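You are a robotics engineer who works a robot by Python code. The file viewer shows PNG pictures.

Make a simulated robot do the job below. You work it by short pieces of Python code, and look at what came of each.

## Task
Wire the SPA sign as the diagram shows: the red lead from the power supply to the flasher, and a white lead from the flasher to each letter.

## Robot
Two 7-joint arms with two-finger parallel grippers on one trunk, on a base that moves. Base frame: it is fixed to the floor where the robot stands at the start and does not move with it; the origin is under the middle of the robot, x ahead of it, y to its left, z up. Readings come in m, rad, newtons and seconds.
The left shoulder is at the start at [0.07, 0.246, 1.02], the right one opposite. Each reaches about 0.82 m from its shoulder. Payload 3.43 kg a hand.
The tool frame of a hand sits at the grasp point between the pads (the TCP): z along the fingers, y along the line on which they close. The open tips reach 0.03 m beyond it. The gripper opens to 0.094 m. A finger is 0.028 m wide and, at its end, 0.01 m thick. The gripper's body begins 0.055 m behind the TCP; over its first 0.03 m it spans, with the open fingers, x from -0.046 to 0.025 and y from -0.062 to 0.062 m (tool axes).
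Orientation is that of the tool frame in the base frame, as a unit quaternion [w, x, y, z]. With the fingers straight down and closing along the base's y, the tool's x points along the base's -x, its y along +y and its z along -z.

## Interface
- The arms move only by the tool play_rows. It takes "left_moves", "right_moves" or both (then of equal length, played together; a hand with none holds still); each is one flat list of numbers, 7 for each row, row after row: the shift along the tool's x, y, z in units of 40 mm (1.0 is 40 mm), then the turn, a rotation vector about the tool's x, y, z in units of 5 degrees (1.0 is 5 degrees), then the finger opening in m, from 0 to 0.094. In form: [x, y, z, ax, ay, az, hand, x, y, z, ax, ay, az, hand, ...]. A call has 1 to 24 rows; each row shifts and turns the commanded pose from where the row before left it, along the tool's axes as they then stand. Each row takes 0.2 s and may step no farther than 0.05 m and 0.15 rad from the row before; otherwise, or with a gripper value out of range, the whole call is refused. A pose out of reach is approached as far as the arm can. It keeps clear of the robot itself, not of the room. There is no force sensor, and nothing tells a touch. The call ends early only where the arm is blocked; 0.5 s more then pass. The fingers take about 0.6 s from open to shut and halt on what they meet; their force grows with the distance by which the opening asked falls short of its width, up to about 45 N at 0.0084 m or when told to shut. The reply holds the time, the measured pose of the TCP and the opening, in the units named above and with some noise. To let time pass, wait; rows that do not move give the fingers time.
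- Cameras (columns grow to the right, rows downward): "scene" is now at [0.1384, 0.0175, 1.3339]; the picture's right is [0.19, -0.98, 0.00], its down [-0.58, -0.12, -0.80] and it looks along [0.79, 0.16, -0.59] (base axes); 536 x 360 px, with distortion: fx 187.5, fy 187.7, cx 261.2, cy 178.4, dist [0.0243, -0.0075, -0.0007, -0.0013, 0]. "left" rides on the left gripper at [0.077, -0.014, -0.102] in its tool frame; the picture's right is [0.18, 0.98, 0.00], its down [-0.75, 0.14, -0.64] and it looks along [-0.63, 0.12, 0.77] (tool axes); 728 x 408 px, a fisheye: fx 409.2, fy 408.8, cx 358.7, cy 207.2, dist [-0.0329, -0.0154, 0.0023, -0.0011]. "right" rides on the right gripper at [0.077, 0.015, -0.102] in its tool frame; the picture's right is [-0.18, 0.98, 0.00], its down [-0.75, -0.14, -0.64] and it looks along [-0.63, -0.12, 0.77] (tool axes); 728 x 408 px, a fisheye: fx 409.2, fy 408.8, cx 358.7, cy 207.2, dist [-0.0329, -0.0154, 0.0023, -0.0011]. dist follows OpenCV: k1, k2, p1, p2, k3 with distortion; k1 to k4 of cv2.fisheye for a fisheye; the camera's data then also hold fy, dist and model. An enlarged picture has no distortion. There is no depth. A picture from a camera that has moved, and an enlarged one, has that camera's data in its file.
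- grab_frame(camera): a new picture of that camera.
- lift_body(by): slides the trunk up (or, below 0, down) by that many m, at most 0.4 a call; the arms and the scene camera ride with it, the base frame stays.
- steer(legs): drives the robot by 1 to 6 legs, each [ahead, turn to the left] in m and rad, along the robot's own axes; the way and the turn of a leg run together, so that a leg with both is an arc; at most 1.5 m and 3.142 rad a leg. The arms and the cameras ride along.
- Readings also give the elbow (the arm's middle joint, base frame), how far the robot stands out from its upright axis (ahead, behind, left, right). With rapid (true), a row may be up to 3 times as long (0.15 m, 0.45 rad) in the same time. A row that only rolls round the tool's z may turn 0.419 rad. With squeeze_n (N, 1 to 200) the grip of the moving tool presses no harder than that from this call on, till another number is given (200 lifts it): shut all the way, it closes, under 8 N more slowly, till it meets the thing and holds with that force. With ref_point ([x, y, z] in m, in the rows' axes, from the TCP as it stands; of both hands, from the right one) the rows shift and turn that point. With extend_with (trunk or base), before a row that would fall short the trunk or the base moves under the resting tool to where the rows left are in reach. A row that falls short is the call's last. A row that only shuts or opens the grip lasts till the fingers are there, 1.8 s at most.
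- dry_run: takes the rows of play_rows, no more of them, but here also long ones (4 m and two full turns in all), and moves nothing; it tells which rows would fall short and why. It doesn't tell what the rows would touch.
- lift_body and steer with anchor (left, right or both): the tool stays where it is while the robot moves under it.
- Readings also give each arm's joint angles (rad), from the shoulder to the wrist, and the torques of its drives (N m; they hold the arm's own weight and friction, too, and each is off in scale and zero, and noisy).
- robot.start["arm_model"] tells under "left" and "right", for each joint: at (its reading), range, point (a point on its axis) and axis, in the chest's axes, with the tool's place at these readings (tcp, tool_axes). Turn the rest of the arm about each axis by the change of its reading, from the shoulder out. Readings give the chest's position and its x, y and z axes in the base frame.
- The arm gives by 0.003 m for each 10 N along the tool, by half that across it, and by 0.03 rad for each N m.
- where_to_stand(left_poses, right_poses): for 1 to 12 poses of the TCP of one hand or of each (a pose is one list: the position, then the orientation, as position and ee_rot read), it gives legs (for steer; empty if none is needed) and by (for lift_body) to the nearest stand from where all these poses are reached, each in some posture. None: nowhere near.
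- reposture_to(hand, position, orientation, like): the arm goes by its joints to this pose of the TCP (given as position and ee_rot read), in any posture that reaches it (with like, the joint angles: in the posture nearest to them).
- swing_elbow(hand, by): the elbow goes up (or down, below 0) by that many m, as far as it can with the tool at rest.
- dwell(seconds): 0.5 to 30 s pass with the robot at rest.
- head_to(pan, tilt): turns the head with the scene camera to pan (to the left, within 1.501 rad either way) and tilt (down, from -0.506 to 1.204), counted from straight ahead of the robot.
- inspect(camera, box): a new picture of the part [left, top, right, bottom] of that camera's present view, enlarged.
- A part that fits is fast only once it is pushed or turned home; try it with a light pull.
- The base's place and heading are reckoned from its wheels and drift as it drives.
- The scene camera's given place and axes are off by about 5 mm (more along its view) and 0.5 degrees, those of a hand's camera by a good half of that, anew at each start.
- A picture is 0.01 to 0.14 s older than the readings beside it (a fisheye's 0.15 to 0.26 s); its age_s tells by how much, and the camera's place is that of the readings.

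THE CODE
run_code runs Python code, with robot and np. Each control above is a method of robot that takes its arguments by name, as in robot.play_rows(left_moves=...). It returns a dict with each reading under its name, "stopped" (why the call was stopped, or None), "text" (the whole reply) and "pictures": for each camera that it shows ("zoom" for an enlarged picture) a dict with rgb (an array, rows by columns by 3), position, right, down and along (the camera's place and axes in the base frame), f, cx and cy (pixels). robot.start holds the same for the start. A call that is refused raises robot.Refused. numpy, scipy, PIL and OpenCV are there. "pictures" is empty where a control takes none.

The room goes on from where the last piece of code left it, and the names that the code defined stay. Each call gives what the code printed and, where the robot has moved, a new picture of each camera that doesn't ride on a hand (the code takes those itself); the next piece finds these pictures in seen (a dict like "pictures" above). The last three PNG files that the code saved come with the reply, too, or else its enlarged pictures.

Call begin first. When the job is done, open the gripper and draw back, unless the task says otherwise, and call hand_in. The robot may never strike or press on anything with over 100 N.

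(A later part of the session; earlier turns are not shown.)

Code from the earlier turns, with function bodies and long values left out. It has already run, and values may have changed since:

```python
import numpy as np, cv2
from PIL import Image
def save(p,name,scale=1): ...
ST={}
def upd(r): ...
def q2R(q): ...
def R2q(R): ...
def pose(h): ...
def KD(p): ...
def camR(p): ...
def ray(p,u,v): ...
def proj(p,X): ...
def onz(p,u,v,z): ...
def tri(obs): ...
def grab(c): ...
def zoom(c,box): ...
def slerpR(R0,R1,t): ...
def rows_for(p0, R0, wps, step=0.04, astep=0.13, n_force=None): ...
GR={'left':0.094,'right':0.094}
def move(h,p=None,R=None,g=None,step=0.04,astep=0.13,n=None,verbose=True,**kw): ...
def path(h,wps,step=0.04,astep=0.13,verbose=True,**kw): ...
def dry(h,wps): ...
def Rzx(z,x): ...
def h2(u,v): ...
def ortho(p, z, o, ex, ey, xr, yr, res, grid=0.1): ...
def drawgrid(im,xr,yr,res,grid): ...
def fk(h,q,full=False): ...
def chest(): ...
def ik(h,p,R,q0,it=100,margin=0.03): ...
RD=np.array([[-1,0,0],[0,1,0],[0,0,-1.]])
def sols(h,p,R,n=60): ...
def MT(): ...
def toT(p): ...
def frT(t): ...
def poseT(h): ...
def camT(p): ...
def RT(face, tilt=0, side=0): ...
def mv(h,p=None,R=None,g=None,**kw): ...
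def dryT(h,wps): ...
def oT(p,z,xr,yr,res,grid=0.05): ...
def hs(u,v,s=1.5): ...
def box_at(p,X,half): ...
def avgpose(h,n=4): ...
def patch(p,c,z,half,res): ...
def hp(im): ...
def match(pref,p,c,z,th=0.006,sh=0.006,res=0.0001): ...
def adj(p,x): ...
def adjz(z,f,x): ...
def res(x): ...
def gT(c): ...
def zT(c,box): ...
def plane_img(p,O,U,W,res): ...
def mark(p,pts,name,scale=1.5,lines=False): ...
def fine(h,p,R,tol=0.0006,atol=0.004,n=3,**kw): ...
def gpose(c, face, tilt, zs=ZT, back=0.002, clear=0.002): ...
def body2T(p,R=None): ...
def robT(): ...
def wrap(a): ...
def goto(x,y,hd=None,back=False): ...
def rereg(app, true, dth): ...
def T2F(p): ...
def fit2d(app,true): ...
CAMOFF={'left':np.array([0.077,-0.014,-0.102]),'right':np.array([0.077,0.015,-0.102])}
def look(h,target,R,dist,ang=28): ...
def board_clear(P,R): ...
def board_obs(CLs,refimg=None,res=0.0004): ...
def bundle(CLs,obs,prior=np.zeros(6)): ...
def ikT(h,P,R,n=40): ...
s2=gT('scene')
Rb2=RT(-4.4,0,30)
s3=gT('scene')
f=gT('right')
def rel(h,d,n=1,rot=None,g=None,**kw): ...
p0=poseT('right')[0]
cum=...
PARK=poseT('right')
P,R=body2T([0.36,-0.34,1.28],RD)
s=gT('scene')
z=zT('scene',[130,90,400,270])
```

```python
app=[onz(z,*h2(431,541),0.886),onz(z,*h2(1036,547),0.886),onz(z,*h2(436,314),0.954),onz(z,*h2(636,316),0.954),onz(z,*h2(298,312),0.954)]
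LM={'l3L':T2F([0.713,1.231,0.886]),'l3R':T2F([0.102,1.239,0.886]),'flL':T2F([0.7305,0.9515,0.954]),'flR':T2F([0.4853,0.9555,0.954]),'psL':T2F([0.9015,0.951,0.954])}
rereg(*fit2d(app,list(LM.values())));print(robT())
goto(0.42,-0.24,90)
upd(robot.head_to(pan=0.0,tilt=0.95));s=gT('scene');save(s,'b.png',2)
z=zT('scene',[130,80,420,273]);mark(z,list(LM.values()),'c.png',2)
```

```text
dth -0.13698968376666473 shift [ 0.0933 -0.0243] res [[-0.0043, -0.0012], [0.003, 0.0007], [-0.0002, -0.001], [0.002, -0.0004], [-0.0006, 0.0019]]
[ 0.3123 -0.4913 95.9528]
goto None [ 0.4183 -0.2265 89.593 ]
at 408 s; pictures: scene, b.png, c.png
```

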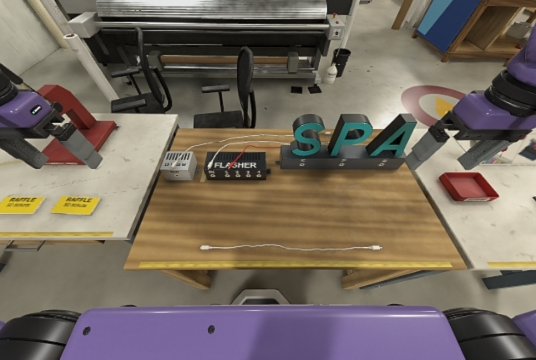

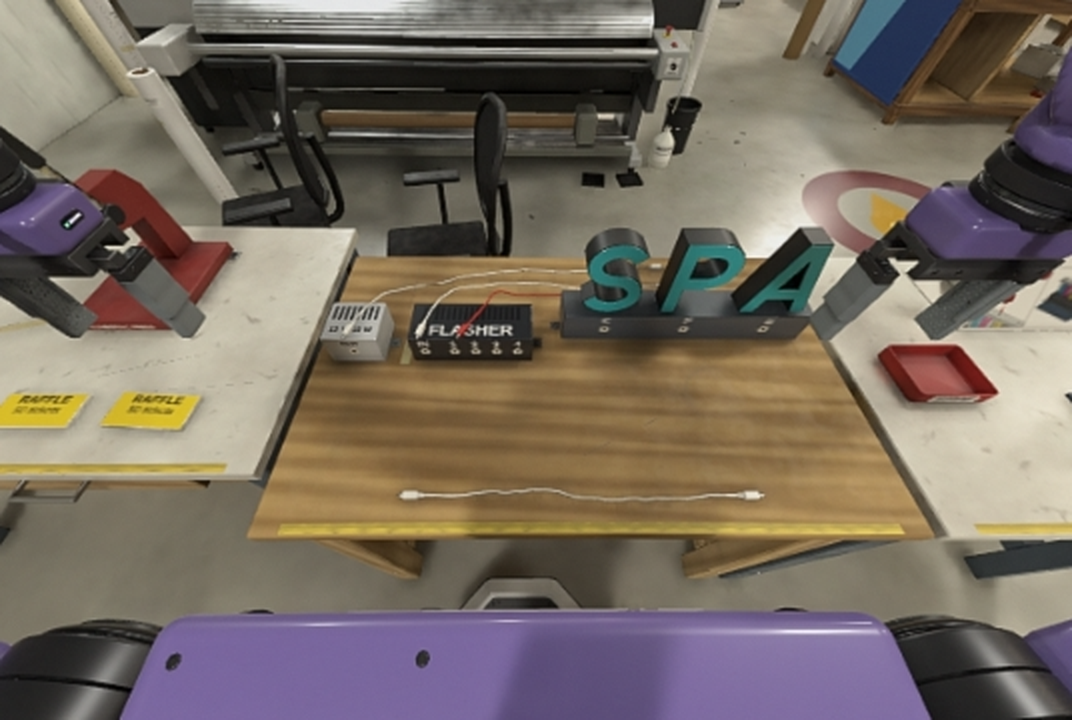

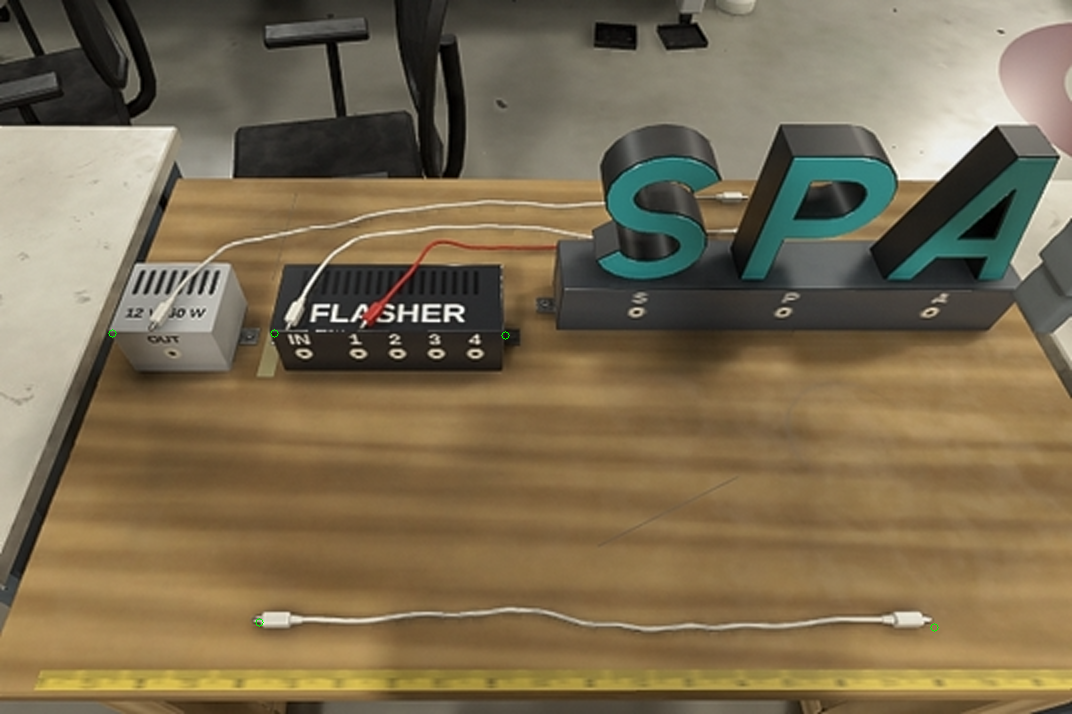

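```python
upd(robot.lift_body(by=-0.07))
SV=[]
for tgt,face,tilt,dist in [([0.15,0.352,0.912],90,25,0.25),([0.15,0.352,0.912],55,25,0.25),([0.15,0.352,0.912],125,25,0.25),([0.33,0.352,0.912],115,25,0.25),([0.33,0.352,0.912],85,25,0.25),([0.33,0.352,0.912],50,25,0.25)]:
    R=RT(face,tilt);P=look('left',tgt,R,dist,25);t=dryT('left',[(P,R)])
    if 'every' not in t: print(P,t);continue
    mv('left',P,R);robot.dwell(seconds=0.6)
    f=gT('left');z=zT('left',box_at(f,tgt,170));SV.append((f,z))
def face_img(p,y,xr,zr,res,grid=0.01):
    im=plane_img(p,[xr[0],y,zr[1]],[xr[1]-xr[0],0,0],[0,0,zr[0]-zr[1]],res)
    return drawgrid(im,xr,zr,res,grid) if grid else im
Image.fromarray(np.vstack([face_img(z,0.352,[0.02,0.46],[0.875,0.96],0.0004,0.02) for f,z in SV])).save('a.png')
save(SV[4][1],'b.png',1.3)
```

```text
left T [0.1371 0.2723 1.0119] err [ 0.0011 -0.0011 -0.0009] aerr 0.008 w 0.0941 q [ 2.19  1.23  0.91  2.13 -1.42 -1.33  1.31] []
left T [0.0938 0.2964 1.011 ] err [ 0.0003  0.0008 -0.0018] aerr 0.002 w 0.0941 q [ 2.05  1.33  1.03  1.91 -1.12 -1.22  0.26] []
left T [0.1814 0.2796 1.014 ] err [-0.0022 -0.      0.0012] aerr 0.006 w 0.0941 q [ 2.17  0.86  0.91  2.05 -1.3  -1.55  2.22] []
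left T [0.3511 0.2773 1.0104] err [ 0.0006  0.0025 -0.0024] aerr 0.009 w 0.0941 q [ 2.07  0.37  1.06  1.86 -1.2  -1.52  2.34] []
left T [0.3088 0.2741 1.0155] err [-0.0004 -0.0008  0.0027] aerr 0.01 w 0.0941 q [ 2.    0.72  1.12  2.05 -1.42 -1.34  1.68] []
left T [0.2695 0.2977 1.01  ] err [ 0.0008 -0.0031 -0.0028] aerr 0.007 w 0.0941 q [ 1.88  0.93  1.22  1.95 -1.26 -1.16  0.65] []
at 424 s; pictures: scene, a.png, b.png
```

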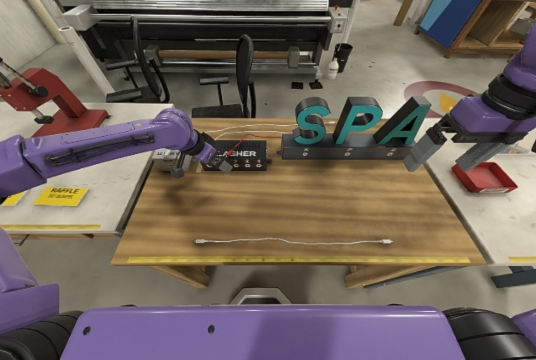

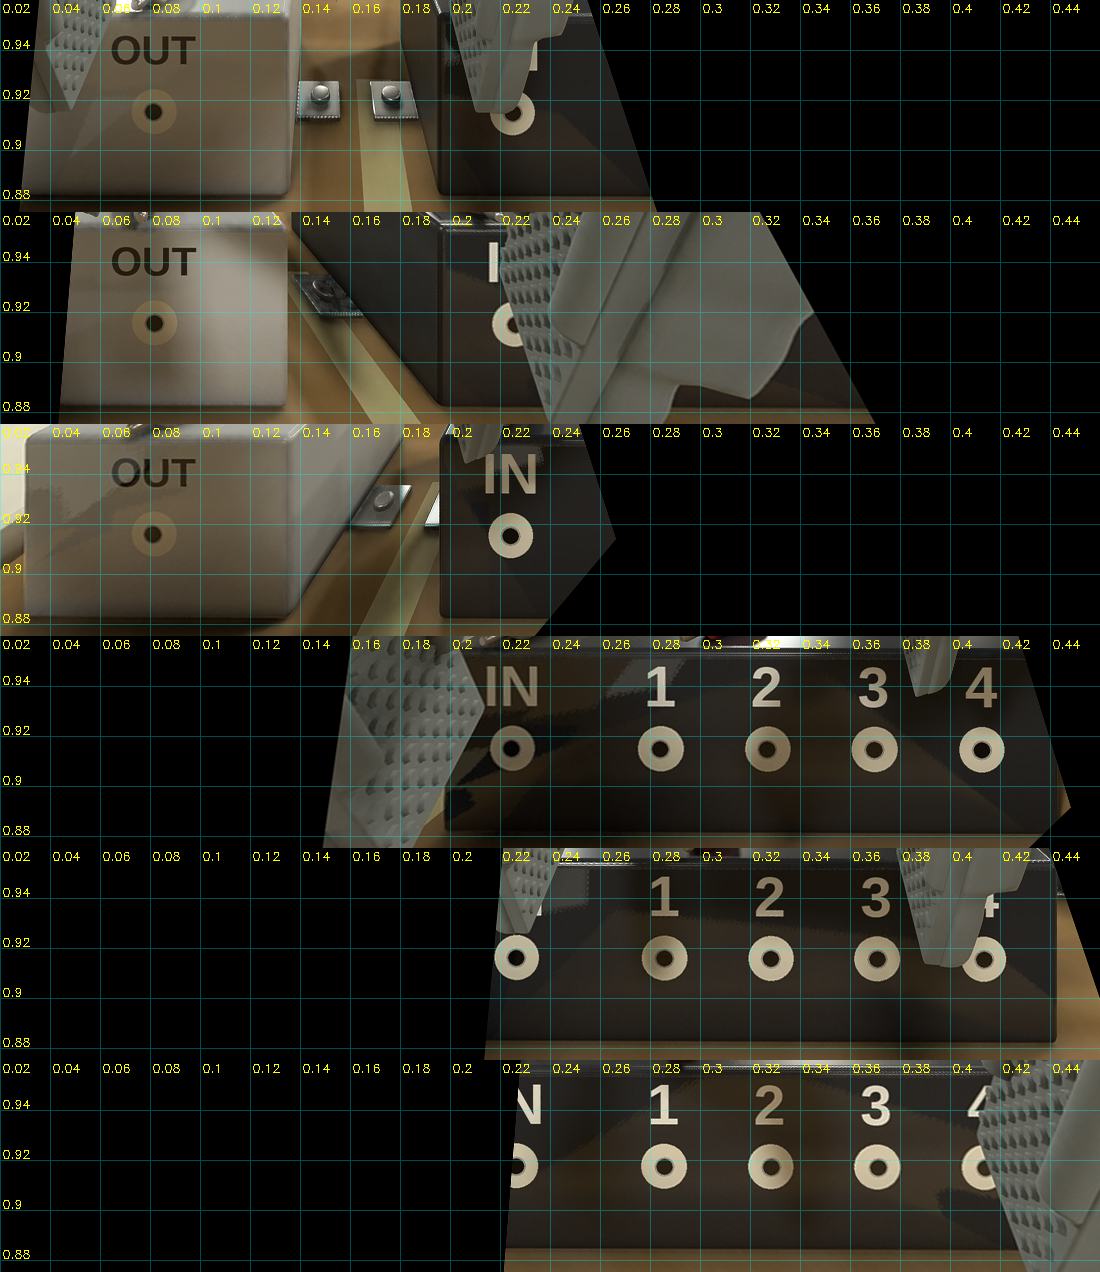

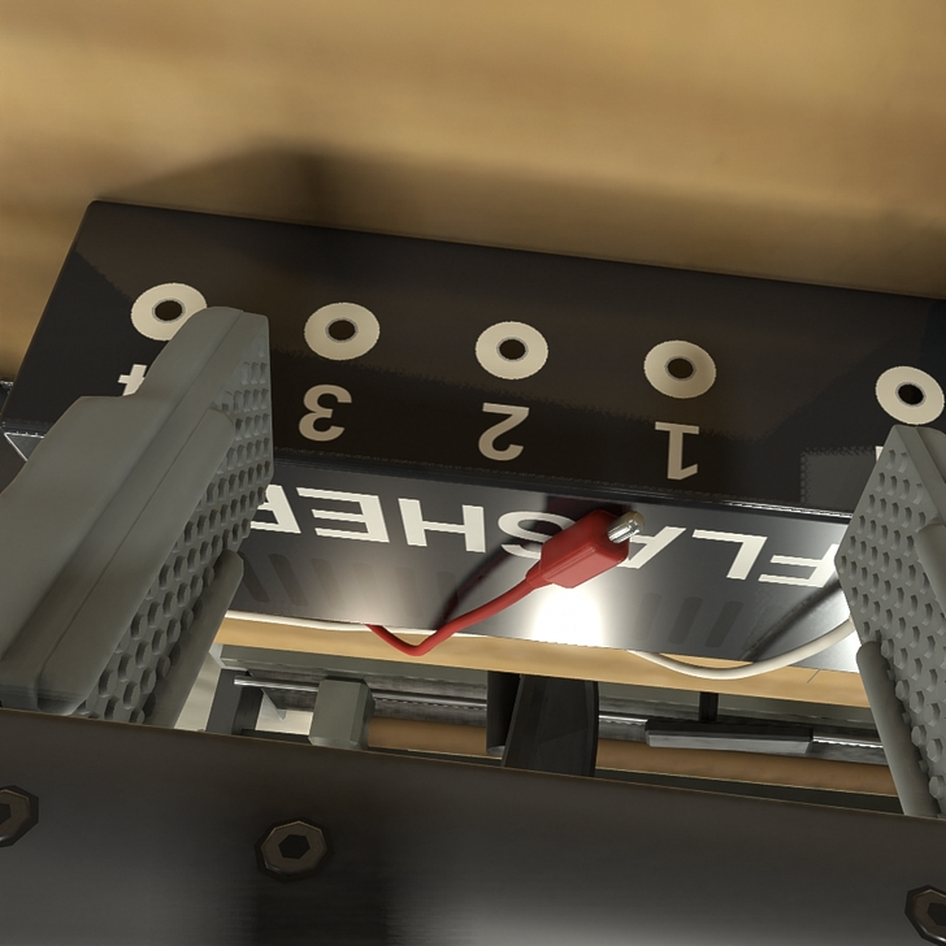

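```python
def sock_find(p,g,sh=0.008,res=0.0001):
    H=0.006+sh
    im=plane_img(p,[g[0]-H,g[1],g[2]+H],[2*H,0,0],[0,0,-2*H],res);n=im.shape[0]
    G=cv2.cvtColor(im,cv2.COLOR_RGB2GRAY).astype(np.float32)
    k=int(0.006/res);yy,xx=np.mgrid[-k:k+1,-k:k+1]*res;T=np.clip((np.hypot(xx,yy)-0.0031)/0.0008,0,1).astype(np.float32)
    m=cv2.matchTemplate(G,T,cv2.TM_CCOEFF_NORMED);_,mx,_,(u,v)=cv2.minMaxLoc(m)
    X=np.array([g[0]-H+2*H*(u+k)/(n-1),g[1],g[2]+H-2*H*(v+k)/(n-1)])
    return X,mx
SK={'OUT':[0.0815,0.352,0.916],'IN':[0.225,0.352,0.916],'1':[0.285,0.352,0.916],'2':[0.3275,0.352,0.916],'3':[0.370,0.352,0.916],'4':[0.413,0.352,0.916]}
def sock_tri(views,g,sh=0.008):
    ob=[]
    for f,z in views:
        X,mx=sock_find(z,g,sh)
        if mx>0.85: ob.append((z,*proj(z,X)[0]))
    return tri(ob) if len(ob)>1 else (None,len(ob))
for k,g in SK.items(): print(k,*sock_tri(SV,g))
mv('left',[0.15,0.15,1.12],RT(90,10))
SR=[]
for tgt,face,tilt,dist in [([0.86,0.405,0.912],90,25,0.28),([0.86,0.405,0.912],60,25,0.28),([0.86,0.405,0.912],120,25,0.28),([0.68,0.405,0.912],120,25,0.28),([0.68,0.405,0.912],90,25,0.28),([0.68,0.405,0.912],60,25,0.28),([0.35,0.352,0.912],100,25,0.25),([0.33,0.352,0.912],140,25,0.25)]:
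    R=RT(face,tilt);P=look('right',tgt,R,dist,25);t=dryT('right',[(P,R)])
    if 'every' not in t: print(P,t);continue
    mv('right',P,R);robot.dwell(seconds=0.6)
    f=gT('right');z=zT('right',box_at(f,tgt,170));SR.append((f,z))
Image.fromarray(np.vstack([face_img(z,0.405,[0.5,1.06],[0.875,0.98],0.0005,0.02) for f,z in SR[:6]])).save('a.png')
for k,g in SK.items(): print(k,*sock_tri(SR[6:],g))
```

```text
OUT [0.0815 0.3515 0.9158] [0.0003, 0.0, 0.0003]
IN [0.225  0.3523 0.915 ] [0.0008, 0.0005, 0.0012]
1 [0.2856 0.3508 0.9169] [0.001, 0.0002, 0.0011]
2 [0.3282 0.3506 0.9169] [0.001, 0.0002, 0.0011]
3 [0.3705 0.3505 0.9168] [0.0009, 0.0002, 0.001]
4 [0.4129 0.3497 0.9166] [0.0003, 0.0003]
left T [0.1511 0.1505 1.1217] err [0.0011 0.0005 0.0017] aerr 0.003 w 0.0941 q [ 2.46  1.35  1.09  2.33 -0.66 -2.    1.61] []
right T [0.8766 0.3025 1.0337] err [ 0.0016 -0.0009  0.0016] aerr 0.004 w 0.0938 q [ 2.27  1.43  0.87  1.78 -1.24 -1.34  0.72] []
right T [0.8222 0.3108 1.032 ] err [ 0.      0.0013 -0.0001] aerr 0.007 w 0.0938 q [ 2.27  1.22  0.83  1.88 -1.37 -1.46  1.6 ] []
right T [0.9245 0.3228 1.0326] err [ 0.0007 -0.0017  0.0005] aerr 0.004 w 0.0938 q [ 2.17  1.34  0.91  1.42 -0.83 -1.35 -0.17] []
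right T [0.7417 0.3246 1.0305] err [-0.0021  0.0001 -0.0016] aerr 0.005 w 0.0938 q [ 2.13  1.18  0.96  1.8  -1.08 -1.18  0.35] []
right T [0.6971 0.3044 1.0334] err [0.0021 0.001  0.0013] aerr 0.008 w 0.0938 q [ 2.27  1.05  0.83  2.   -1.33 -1.23  1.27] []
right T [0.6399 0.3092 1.0299] err [-0.0023 -0.0003 -0.0022] aerr 0.004 w 0.0938 q [ 2.27  0.68  0.8   1.92 -1.22 -1.37  2.04] []
right T [0.3776 0.2775 1.014 ] err [-0.0008  0.0004  0.0012] aerr 0.008 w 0.0938 q [ 2.05  0.16  1.11  1.72 -1.25 -1.23  1.71] []
right T [0.4003 0.3125 1.0119] err [ 0.0004 -0.0004 -0.0009] aerr 0.011 w 0.0938 q [ 1.81  0.41  1.29  1.64 -1.2  -1.12  0.66] []
OUT None 0
IN None 0
1 None 1
2 [0.3281 0.3513 0.9174] [0.0006, 0.0006]
3 [0.3708 0.3509 0.9174] [0.0006, 0.0006]
4 [0.4134 0.3505 0.9176] [0.0007, 0.0007]
at 446 s; pictures: scene, a.png
```

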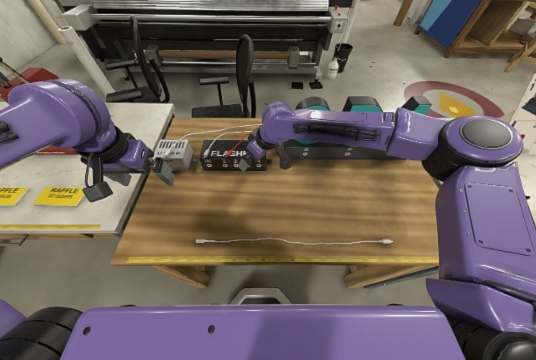

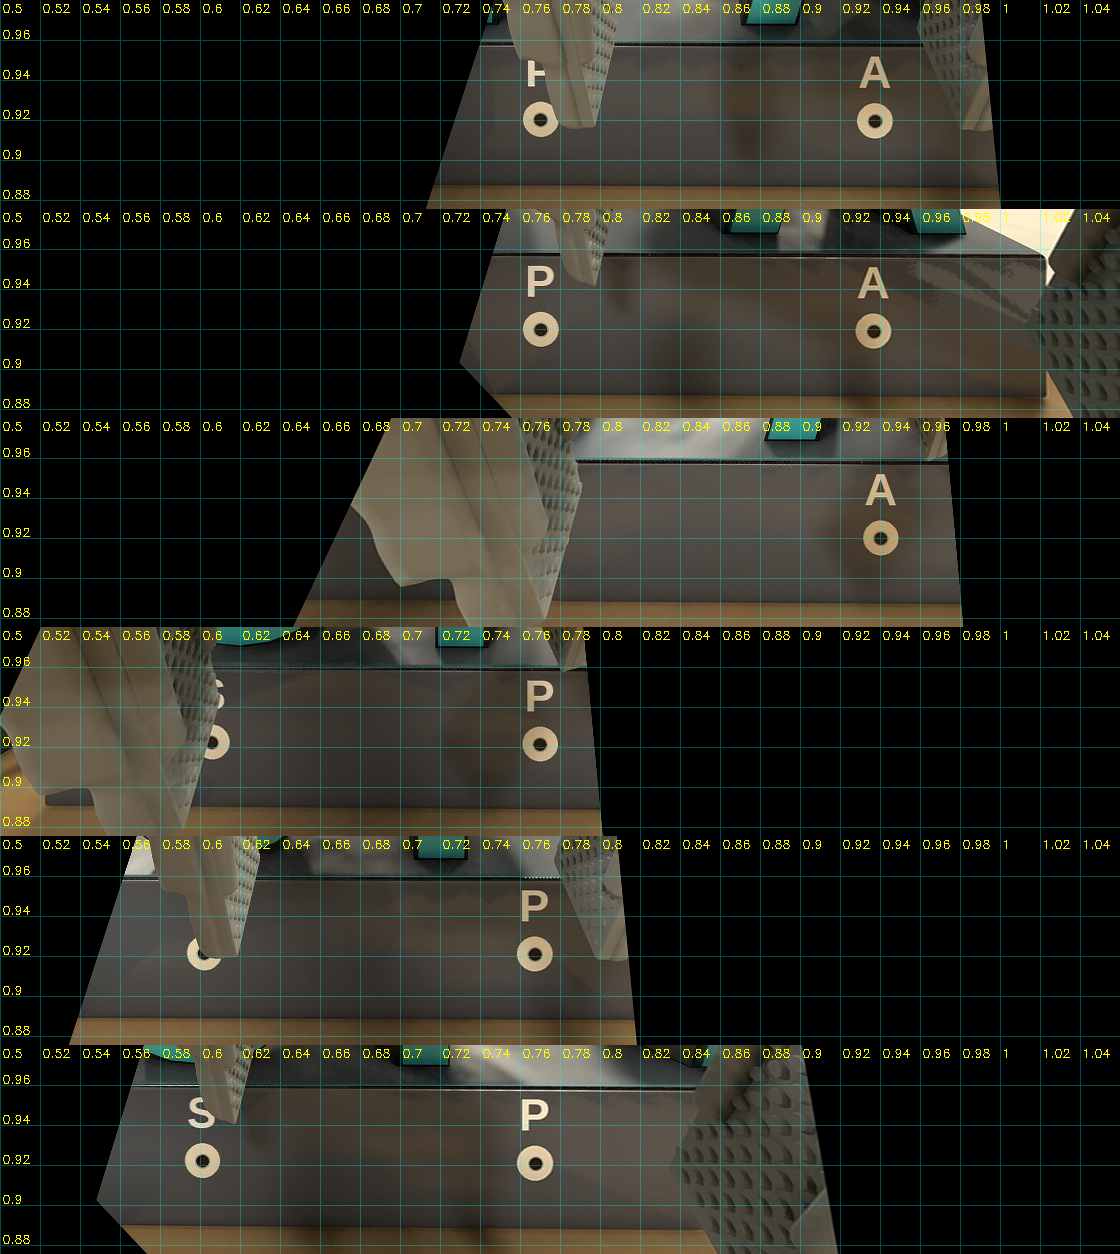

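```python
for k,g in {'S':[0.602,0.411,0.917],'P':[0.768,0.410,0.917],'A':[0.938,0.409,0.917]}.items():
    X,e=sock_tri(SR[:6],g);print(k,X,e);SK[k]=g if X is None else X
mv('right',[0.60,0.15,1.12],RT(90,10))
mv('left',[0.225,0.27,0.96],RT(90,10),g=0.012)
tg=np.array([0.225,0.27,0.96])
f0=gT('left');z0=zT('left',box_at(f0,SK['IN'],70))
def sock_seen(h,k,half=70):
    z=zT(h,box_at(gT(h),SK[k],half));X,mx=sock_find(z,SK[k]);return X,mx
p0=poseT('left')[0];cum=np.zeros(3)
for d in [(0,0,0),(0.001,0,0),(0.001,0,0),(0,0,0.001),(0,0,0.001),(0,0.002,0),(0,0.002,0),(0,0.002,0),(-0.0005,0,0),(-0.0005,0,0),(0,0,-0.0005),(0,0,-0.0005),(0,0,0),(0,0.01,0),(0,-0.01,0)]:
    p=rel('left',d);cum+=d;upd(robot.dwell(seconds=0.5));p2=poseT('left')[0]
    print(np.array(d)*1000,'dev',((p-p0-cum)*1000).round(1),'after dwell',((p2-p0-cum)*1000).round(1))
save(f0,'a.png',1.5)
```

```text
S None 1
P [0.7697 0.407  0.9183] [0.0003, 0.0011, 0.0005, 0.0012, 0.0003]
A [0.9397 0.4082 0.916 ] [0.0007, 0.0006, 0.0004]
right T [0.6001 0.1471 1.1205] err [ 0.0001 -0.0029  0.0005] aerr 0.004 w 0.0938 q [ 2.53  0.98  1.02  2.3  -0.66 -1.69  1.68] []
left T [0.2248 0.2702 0.9608] err [-0.0002  0.0002  0.0008] aerr 0.005 w 0.0119 q [ 1.92  0.87  1.07  1.94 -1.2  -1.4   1.45] []
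[0 0 0] dev [-0.   0.1 -0.1] after dwell [-0.2  0.1 -0.1]
[1. 0. 0.] dev [-0.9  0.3 -1.1] after dwell [-0.9  0.3 -1.3]
[1. 0. 0.] dev [-1.9  0.3 -1.3] after dwell [-2.   0.4 -1.2]
[0. 0. 1.] dev [-2.3 -0.1 -0.8] after dwell [-2.4  0.  -0.6]
[0. 0. 1.] dev [-2.2  1.2 -1.1] after dwell [-2.1  1.3 -1. ]
[0. 2. 0.] dev [-2.1 -0.1 -0.3] after dwell [-2.1 -0.1 -0.3]
[0. 2. 0.] dev [-0.6  1.2 -2.2] after dwell [-0.4  1.1 -2.2]
[0. 2. 0.] dev [ 0.2  0.1 -1.1] after dwell [ 0.2  0.1 -1. ]
[-0.5  0.   0. ] dev [-0.6 -0.7 -1.1] after dwell [-0.8 -0.8 -1.1]
[-0.5  0.   0. ] dev [-1.5 -0.1 -0.4] after dwell [-1.2  0.2 -0.8]
[ 0.   0.  -0.5] dev [-1.1  0.2 -0.3] after dwell [-1.1  0.2 -0.3]
[ 0.   0.  -0.5] dev [-0.3  0.9 -1.1] after dwell [-0.2  1.  -0.9]
[0 0 0] dev [-0.2  1.  -0.9] after dwell [-0.2  1.  -0.9]
[ 0. 10.  0.] dev [-0.8 -0.2 -1.3] after dwell [-0.7  0.2 -1.6]
[  0. -10.   0.] dev [-2.2  0.3 -1.2] after dwell [-2.3  0.5 -1.2]
at 465 s; pictures: scene, a.png
```

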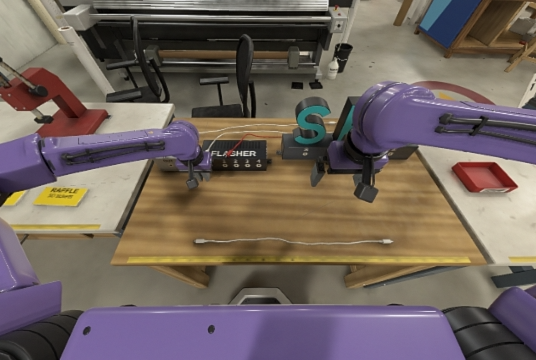

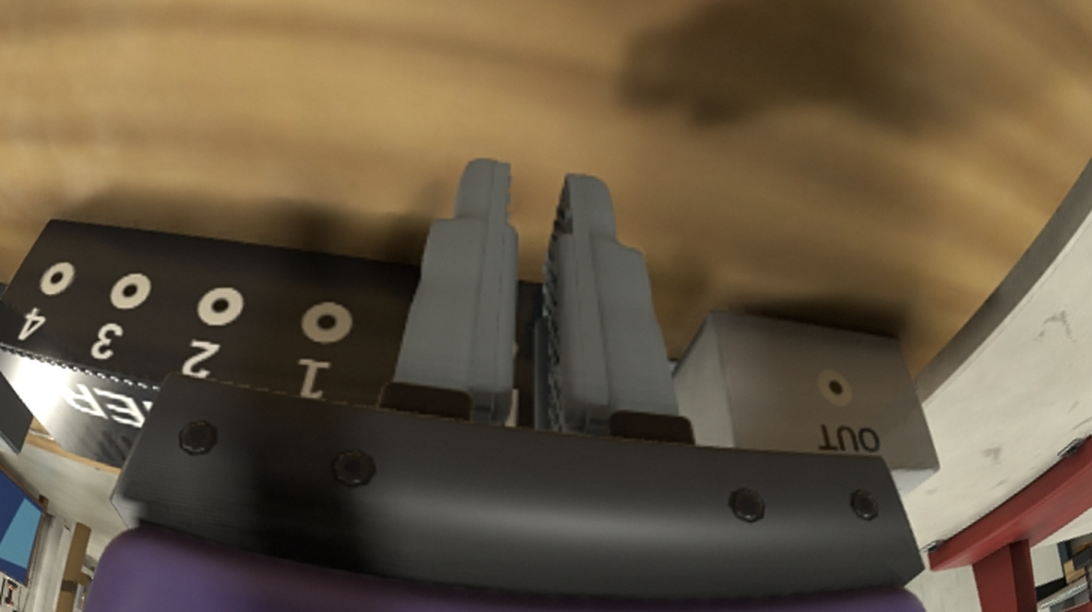

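```python
SK.update({'OUT':np.array([0.0815,0.3515,0.916]),'IN':np.array([0.2255,0.3515,0.9163]),'1':np.array([0.2856,0.351,0.9169]),'2':np.array([0.3282,0.351,0.9169]),'3':np.array([0.3706,0.3507,0.917]),'4':np.array([0.4131,0.3503,0.917]),'S':np.array([0.603,0.409,0.918])})
bx=box_at(gT('left'),SK['1'],50)
p0=poseT('left')[0];cum=np.zeros(3)
for d,n in [((0,0,0),1),((0.001,0,0),1),((0.001,0,0),1),((0,0,0.001),1),((0,0.002,0),1),((0,0.002,0),4),((0,0.002,0),4),((0,0.002,0),8),((-0.0005,0,0),4),((-0.0005,0,0),4),((0,0,-0.0005),4),((0,0,-0.0005),4),((0,0.0001,0),1),((0,0.0001,0),1),((0,0.0001,0),1)]:
    p=rel('left',d,n);cum+=d;upd(robot.dwell(seconds=0.5));z=zT('left',bx);X,mx=sock_find(z,SK['1']);p2,R2=poseT('left')
    print(np.array(d)*1000,n,'dev',((p2-p0-cum)*1000).round(1),'socket seen',((X-SK['1'])*1000).round(1),round(mx,2),np.round(ST['left_joint angles'],3),ST['chest position'])
```

```text
[0 0 0] 1 dev [ 0.1  0.2 -0.1] socket seen [ 0.1  0.  -2.5] 0.98 [ 1.908  0.866  1.077  1.922 -1.199 -1.403  1.436] [1.7281, 0.674, 1.1847]
[1. 0. 0.] 1 dev [-1.2  0.   0.7] socket seen [-1.3  0.  -1.4] 0.98 [ 1.909  0.864  1.077  1.92  -1.197 -1.405  1.436] [1.7282, 0.674, 1.1847]
[1. 0. 0.] 1 dev [ 0.3 -0.   0.8] socket seen [ 0.1  0.  -0.7] 0.98 [ 1.909  0.86   1.077  1.918 -1.197 -1.403  1.438] [1.7282, 0.674, 1.1847]
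[0. 0. 1.] 1 dev [1.1 0.3 0.7] socket seen [-1.4  0.  -2.2] 0.98 [ 1.911  0.857  1.077  1.918 -1.194 -1.405  1.44 ] [1.7282, 0.674, 1.1847]
[0. 2. 0.] 1 dev [ 2.9 -0.4  0.3] socket seen [-0.3  0.  -2.5] 0.98 [ 1.909  0.852  1.077  1.909 -1.192 -1.403  1.435] [1.7281, 0.674, 1.1847]
[0. 2. 0.] 4 dev [0.9 0.3 1.7] socket seen [-0.6  0.  -1.8] 0.98 [ 1.909  0.848  1.079  1.901 -1.189 -1.403  1.429] [1.7281, 0.674, 1.1847]
[0. 2. 0.] 4 dev [1.7 0.2 1.3] socket seen [-0.8  0.  -1.4] 0.98 [ 1.908  0.843  1.079  1.89  -1.185 -1.401  1.424] [1.7282, 0.674, 1.1847]
[0. 2. 0.] 8 dev [ 0.7 -0.7  0.6] socket seen [-1.4  0.  -3.4] 0.98 [ 1.906  0.84   1.079  1.885 -1.185 -1.4    1.421] [1.7282, 0.674, 1.1847]
[-0.5  0.   0. ] 4 dev [ 1.5 -1.   0.6] socket seen [-1.4  0.  -2.1] 0.98 [ 1.908  0.841  1.079  1.885 -1.183 -1.401  1.419] [1.7282, 0.674, 1.1847]
[-0.5  0.   0. ] 4 dev [ 2.  -1.   0.6] socket seen [-1.3  0.  -2.1] 0.98 [ 1.908  0.841  1.079  1.885 -1.183 -1.401  1.419] [1.7281, 0.674, 1.1847]
[ 0.   0.  -0.5] 4 dev [ 2.1 -0.8 -1.6] socket seen [-1.2  0.  -2.4] 0.98 [ 1.906  0.841  1.077  1.885 -1.187 -1.398  1.419] [1.7281, 0.674, 1.1847]
[ 0.   0.  -0.5] 4 dev [ 2.  -0.7 -1. ] socket seen [-1.1  0.  -2.4] 0.98 [ 1.906  0.841  1.077  1.885 -1.187 -1.398  1.419] [1.7281, 0.674, 1.1847]
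[0.  0.1 0. ] 1 dev [ 2.1 -0.9 -1. ] socket seen [-1.2  0.  -2.4] 0.98 [ 1.906  0.841  1.077  1.885 -1.187 -1.398  1.419] [1.7281, 0.674, 1.1847]
[0.  0.1 0. ] 1 dev [ 2.1 -1.  -1. ] socket seen [-1.2  0.  -2.5] 0.98 [ 1.906  0.841  1.077  1.885 -1.187 -1.398  1.419] [1.7281, 0.674, 1.1847]
[0.  0.1 0. ] 1 dev [ 2.1 -1.1 -1. ] socket seen [-1.2  0.  -2.5] 0.98 [ 1.906  0.841  1.077  1.885 -1.187 -1.398  1.419] [1.7281, 0.674, 1.1847]
at 484 s; pictures: scene, 613_zoom.png, 616_zoom.png, 619_zoom.png
```

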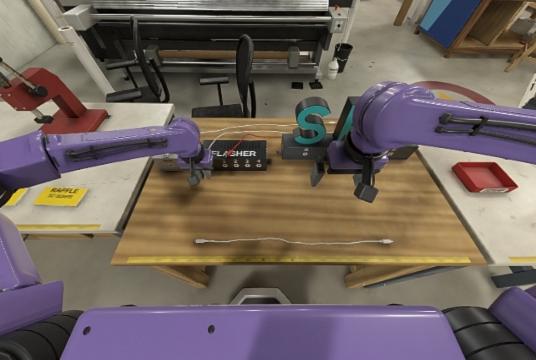

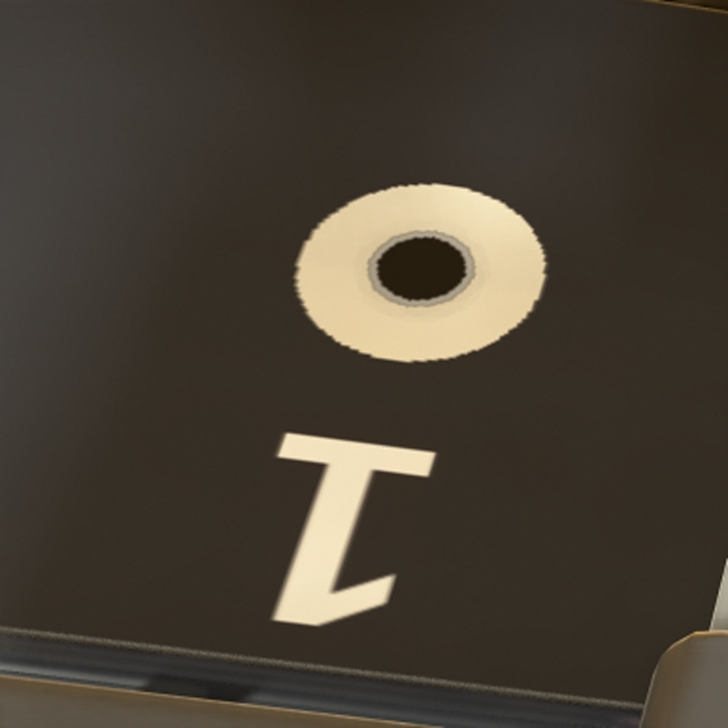

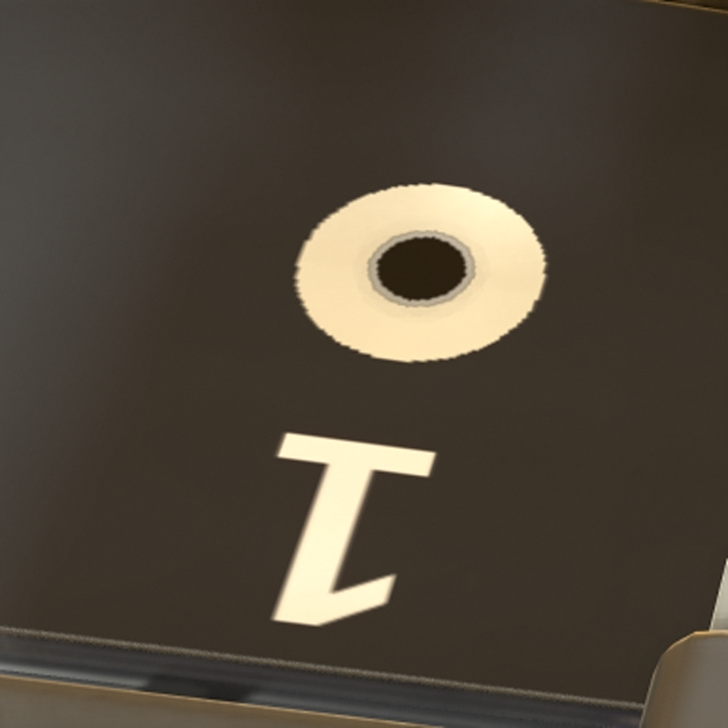

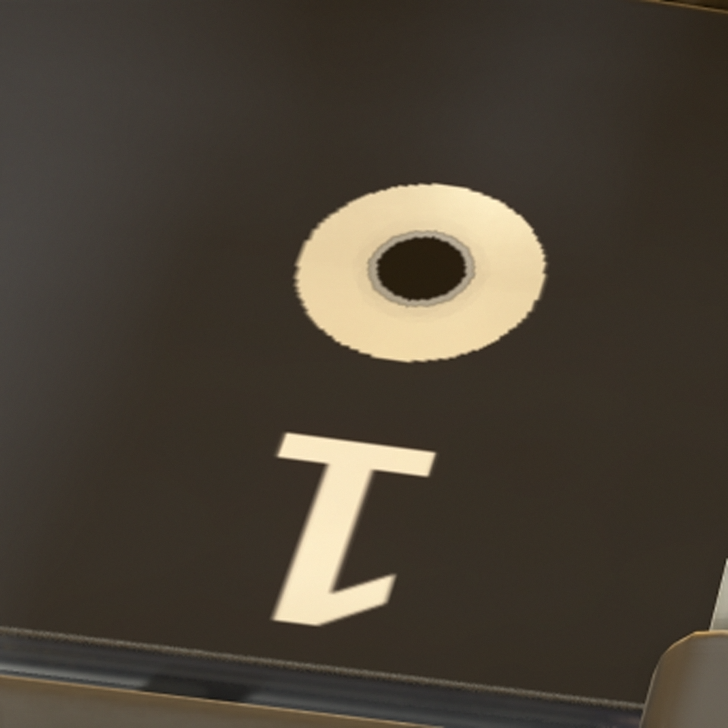

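```python
mv('left',[0.25,0.25,1.08],RT(60,0),g=0.04)
wp=[([0.30,0.33,1.08],RT(-30,0)),([0.325,0.395,1.05],RT(-125,0))]
print(dryT('left',wp))
for P,R in wp: mv('left',P,R)
robot.dwell(seconds=0.5)
def topview(h,c,zs,half=0.04,name='a.png',box=110):
    f=gT(h);z=zT(h,box_at(f,[c[0],c[1],zs+0.006],box))
    xr=[round(c[0]-half,2),round(c[0]+half,2)];yr=[round(c[1]-half,2),round(c[1]+half,2)]
    Image.fromarray(oT(z,zs+0.006,xr,yr,(xr[1]-xr[0])/800,0.01)).save(name);return f,z
f,z=topview('left',[0.31,0.37],0.955);save(f,'b.png',1.2)
```

```text
left T [0.2487 0.2509 1.0832] err [-0.0013  0.0009  0.0032] aerr 0.004 w 0.0398 q [ 2.09  0.79  1.21  1.83 -0.65 -1.81  1.01] []
every row is in reach
left T [0.3013 0.3303 1.0791] err [ 0.0013  0.0003 -0.0009] aerr 0.003 w 0.0398 q [ 1.75  0.52  1.56  1.42 -0.74 -2.05 -0.5 ] []
left T [0.325  0.3952 1.0509] err [-0.      0.0002  0.0009] aerr 0.001 w 0.0398 q [ 1.48  0.24  1.94  0.99 -1.02 -2.27 -2.22] []
at 492 s; pictures: scene, a.png, b.png
```

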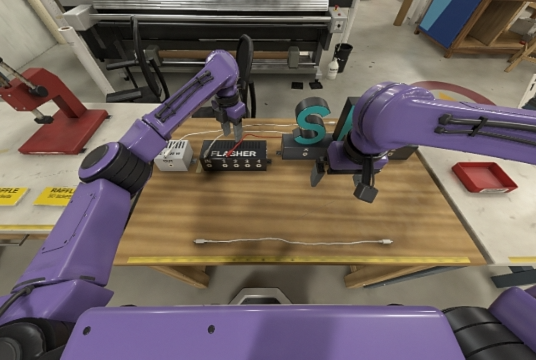

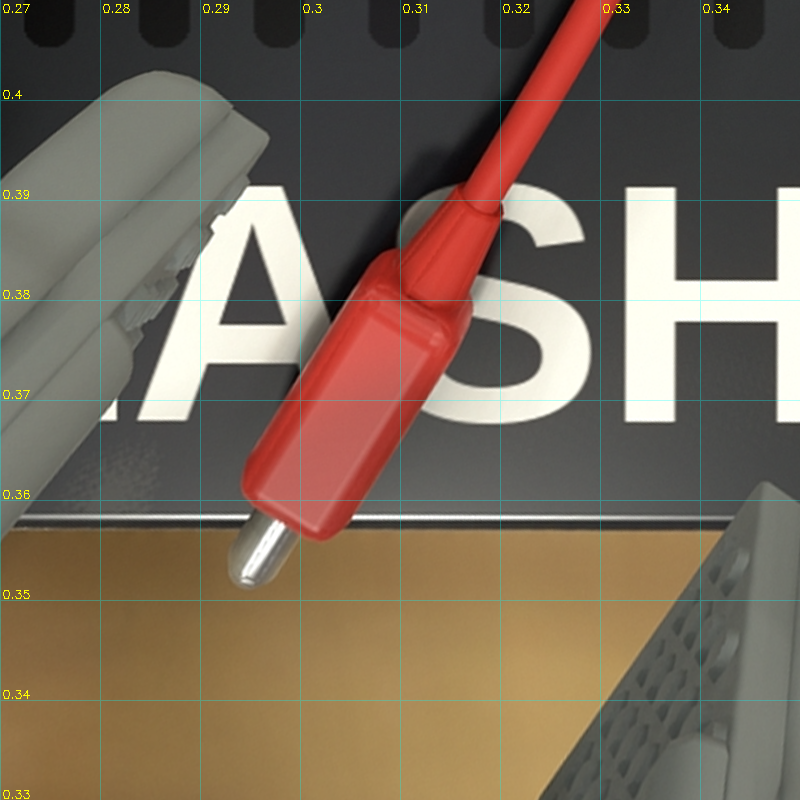

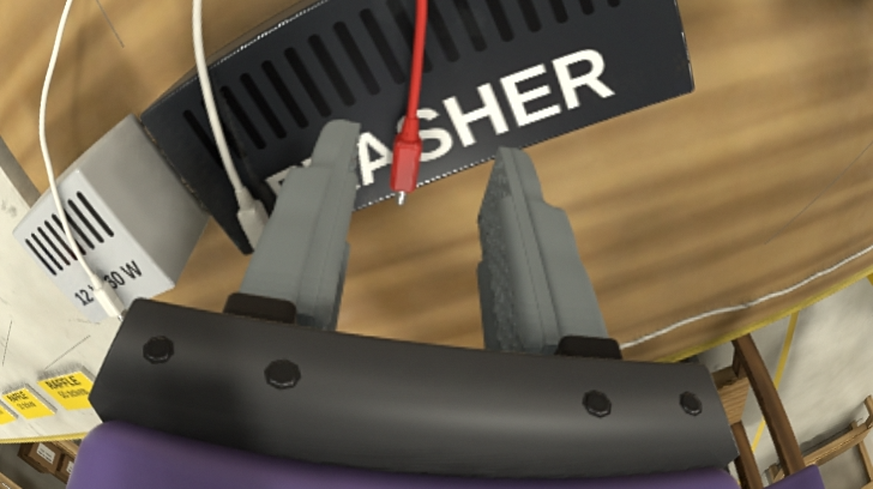

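```python
P,R=gpose([0.3061,0.3706],238,0,zs=0.955,back=0.005)
mv('left',P+[0,0,0.02],R,g=0.035,step=0.02)
mv('left',P,R,n=3)
mv('left',g=0.0,squeeze_n=200);print(P)
z=zT('left',[250,60,480,290]);save(z,'a.png')
assert 0.007<ST['left_gripper_width']<0.014
mv('left',P+[0,-0.01,0.08],R,step=0.02)
wp=[([0.34,0.26,1.17],RT(-100)),([0.34,0.20,1.27],RT(-30)),([0.34,0.18,1.36],RT(40))]
print(dryT('left',wp))
for P,R in wp[:2]: mv('left',P,R,step=0.02,astep=0.1)
s=zT('scene',[130,60,420,253]);save(s,'b.png',2)
```

```text
left T [0.307  0.3741 1.0078] err [-0.0018 -0.0007  0.0008] aerr 0.007 w 0.0346 q [ 1.4   0.37  1.91  1.19 -1.06 -2.19 -2.16] []
left T [0.3096 0.3749 0.9864] err [ 0.0008  0.     -0.0006] aerr 0.002 w 0.0346 q [ 1.36  0.36  1.9   1.18 -1.11 -2.14 -2.19] []
left T [0.3096 0.3751 0.986 ] err None aerr None w 0.0109 q [ 1.36  0.36  1.9   1.18 -1.11 -2.14 -2.19] []
[0.3087 0.3748 0.987 ]
left T [0.3075 0.3659 1.0681] err [-0.0013  0.001   0.0011] aerr 0.007 w 0.0109 q [ 1.52  0.38  1.88  1.21 -0.87 -2.31 -2.05] []
every row is in reach
left T [0.3412 0.2601 1.1702] err [0.0012 0.0001 0.0002] aerr 0.006 w 0.0109 q [ 1.87  0.5   1.69  1.57 -0.45 -2.31 -1.35] []
left T [0.3401 0.1982 1.2695] err [ 0.0001 -0.0018 -0.0005] aerr 0.004 w 0.0109 q [ 2.41  0.49  1.34  1.58 -0.08 -2.18 -0.25] []
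at 502 s; pictures: scene, a.png, b.png
```

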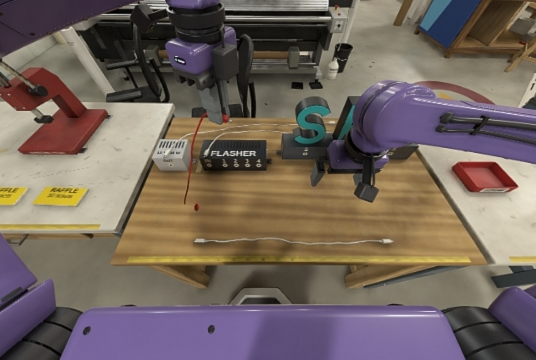

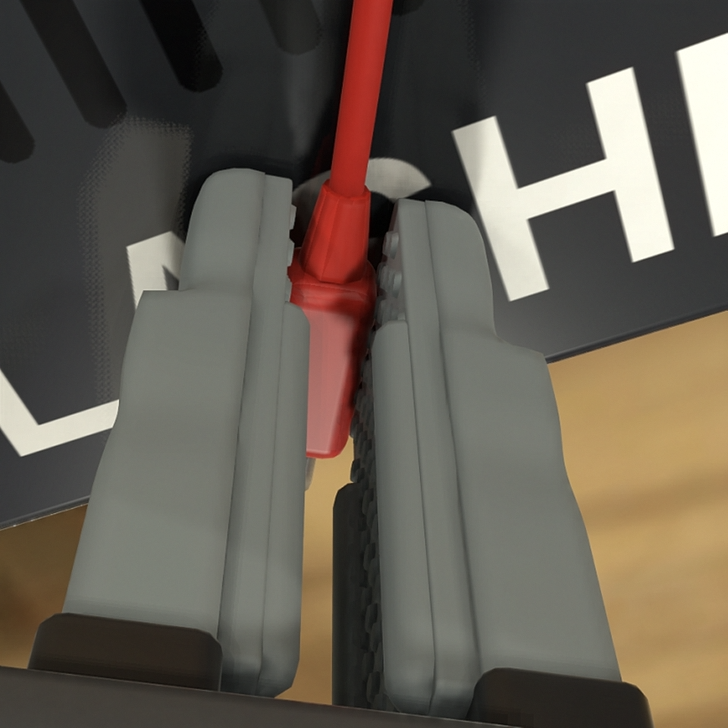

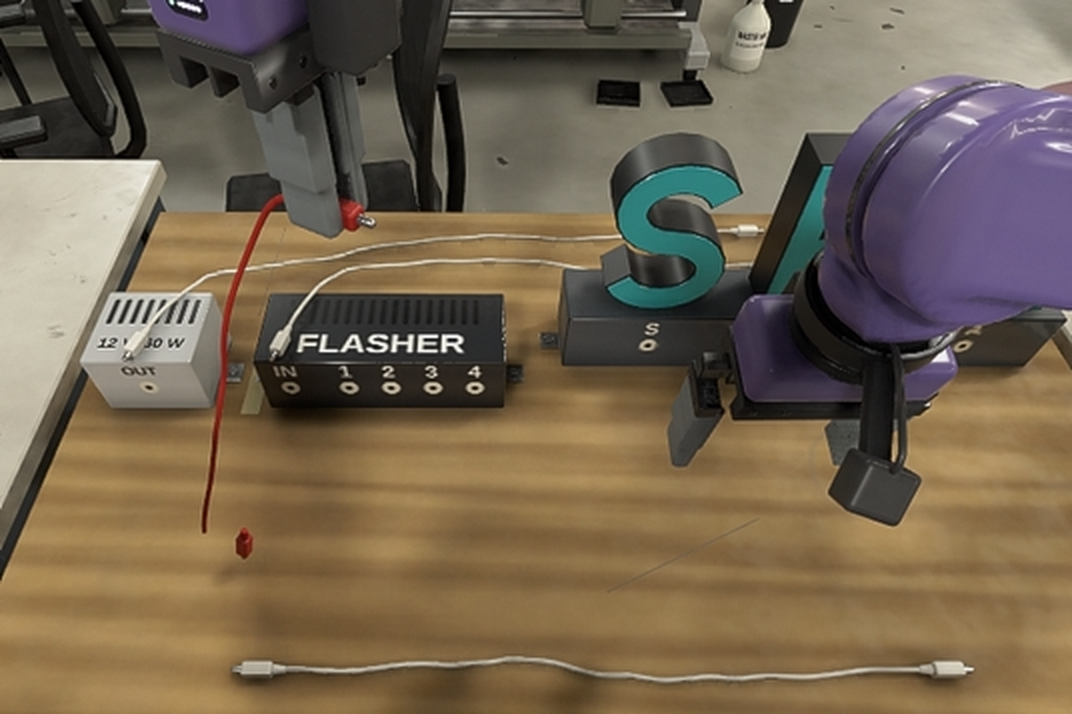

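```python
upd(robot.dwell(seconds=6))
s=zT('scene',[150,100,310,240]);save(s,'a.png',2)
upd(robot.dwell(seconds=0.5))
s=zT('scene',[150,100,310,240]);save(s,'b.png',2)
```

```text
at 511 s; pictures: scene, a.png, b.png
```

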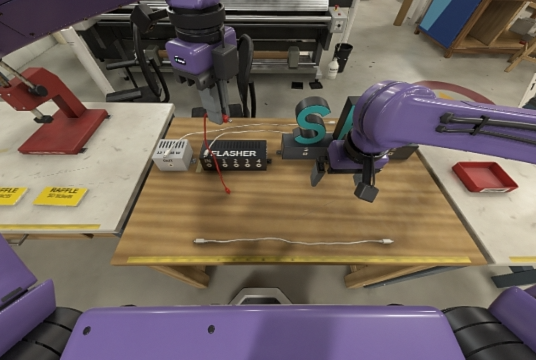

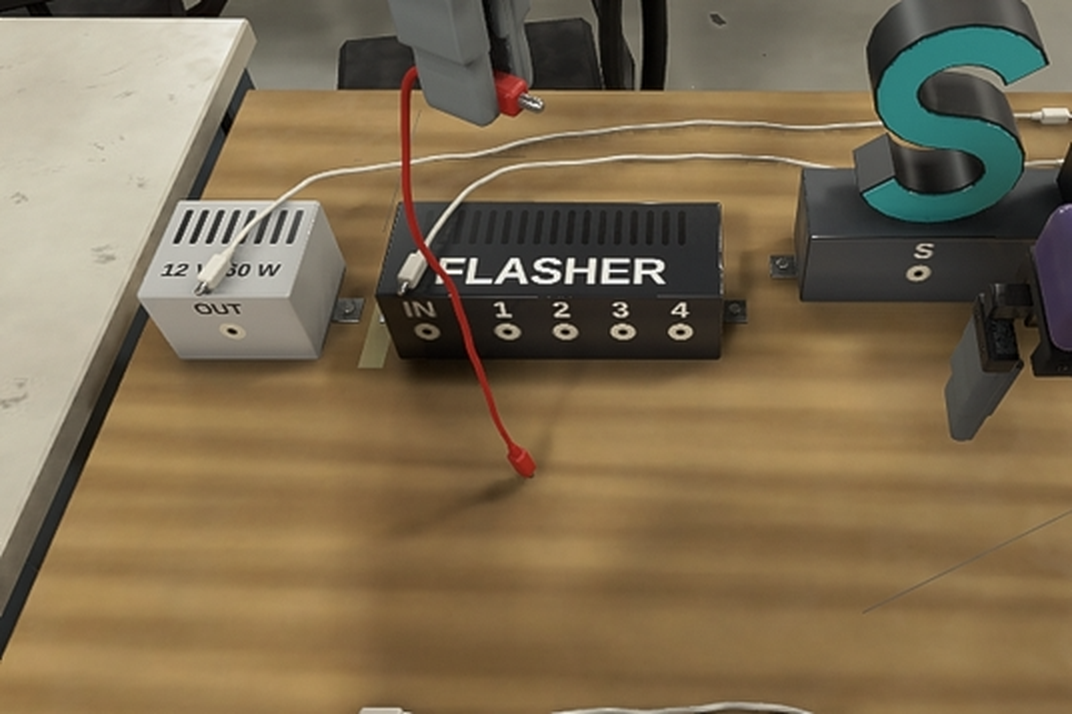

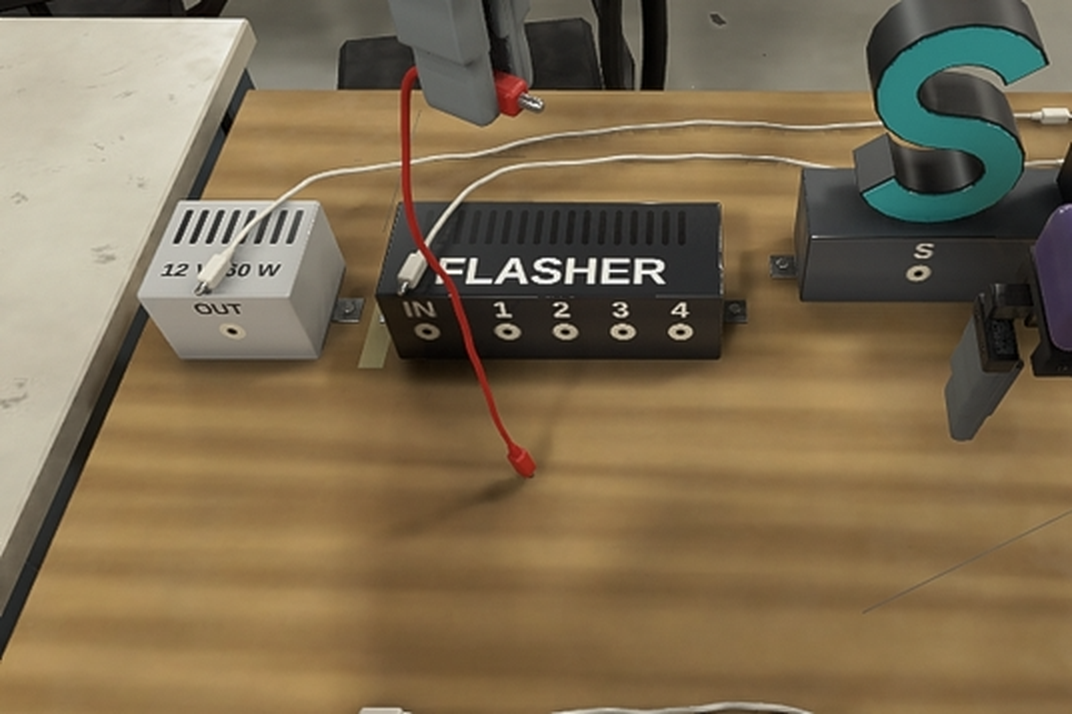

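```python
mv('right',[0.66,0.15,1.14],RT(90,10))
mv('left',[0.34,0.20,1.30],RT(30),step=0.015,astep=0.08)
mv('left',[0.33,0.21,1.29],RT(110),step=0.015,astep=0.08);upd(robot.dwell(seconds=3))
mv('left',[0.31,0.22,1.24],RT(120),step=0.01)
mv('left',[0.20,0.26,1.10],RT(120),step=0.012)
mv('left',[0.11,0.29,1.0],RT(105),step=0.012)
mv('left',[0.0815,0.305,0.943],RT(90),step=0.012)
s=zT('scene',[110,100,330,247]);save(s,'a.png',2)
f=gT('left');save(f,'b.png',1.2)
tgt=[0.0815,0.342,0.916]
for face,tilt,dist in [(165,30,0.26),(170,35,0.28),(140,30,0.26)]:
    R=RT(face,tilt);P=look('right',tgt,R,dist,28);print(P,P+R@CAMOFF['right'],dryT('right',[(P,R)]))
```

```text
right T [0.6609 0.1527 1.1379] err [ 0.0009  0.0027 -0.0021] aerr 0.004 w 0.0938 q [ 2.62  1.18  0.96  2.28 -0.61 -1.86  1.59] []
left T [0.338  0.201  1.3024] err [-0.002   0.001   0.0024] aerr 0.005 w 0.0109 q [ 2.69  0.36  1.02  1.48  0.13 -2.08  0.54] []
left T [0.3311 0.2105 1.2894] err [ 0.0011  0.0005 -0.0006] aerr 0.008 w 0.0109 q [ 2.78  0.3   0.83  1.5   0.18 -1.96  1.74] []
left T [0.3094 0.2175 1.2405] err [-0.0006 -0.0025  0.0005] aerr 0.003 w 0.0109 q [ 2.78  0.35  0.75  1.64  0.06 -1.77  1.81] []
left T [0.2    0.2611 1.0992] err [ 0.      0.0011 -0.0008] aerr 0.004 w 0.0109 q [ 2.6   0.59  0.56  1.8  -0.38 -1.45  1.58] []
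left T [0.1089 0.2891 1.0013] err [-0.0011 -0.0009  0.0013] aerr 0.005 w 0.0109 q [ 2.37  0.79  0.51  1.72 -0.68 -1.33  1.16] []
left T [0.0819 0.3045 0.9405] err [ 0.0004 -0.0005 -0.0025] aerr 0.006 w 0.0109 q [ 2.17  0.83  0.57  1.61 -0.8  -1.25  0.82] []
[0.1847 0.3299 1.0039] [0.2945 0.2849 1.0538] every row is in reach
[0.2101 0.3346 1.0037] [0.3272 0.2987 1.0431] every row is in reach
[0.1699 0.2874 1.0039] [0.2504 0.2003 1.0538] every row is in reach
at 533 s; pictures: scene, a.png, b.png
```

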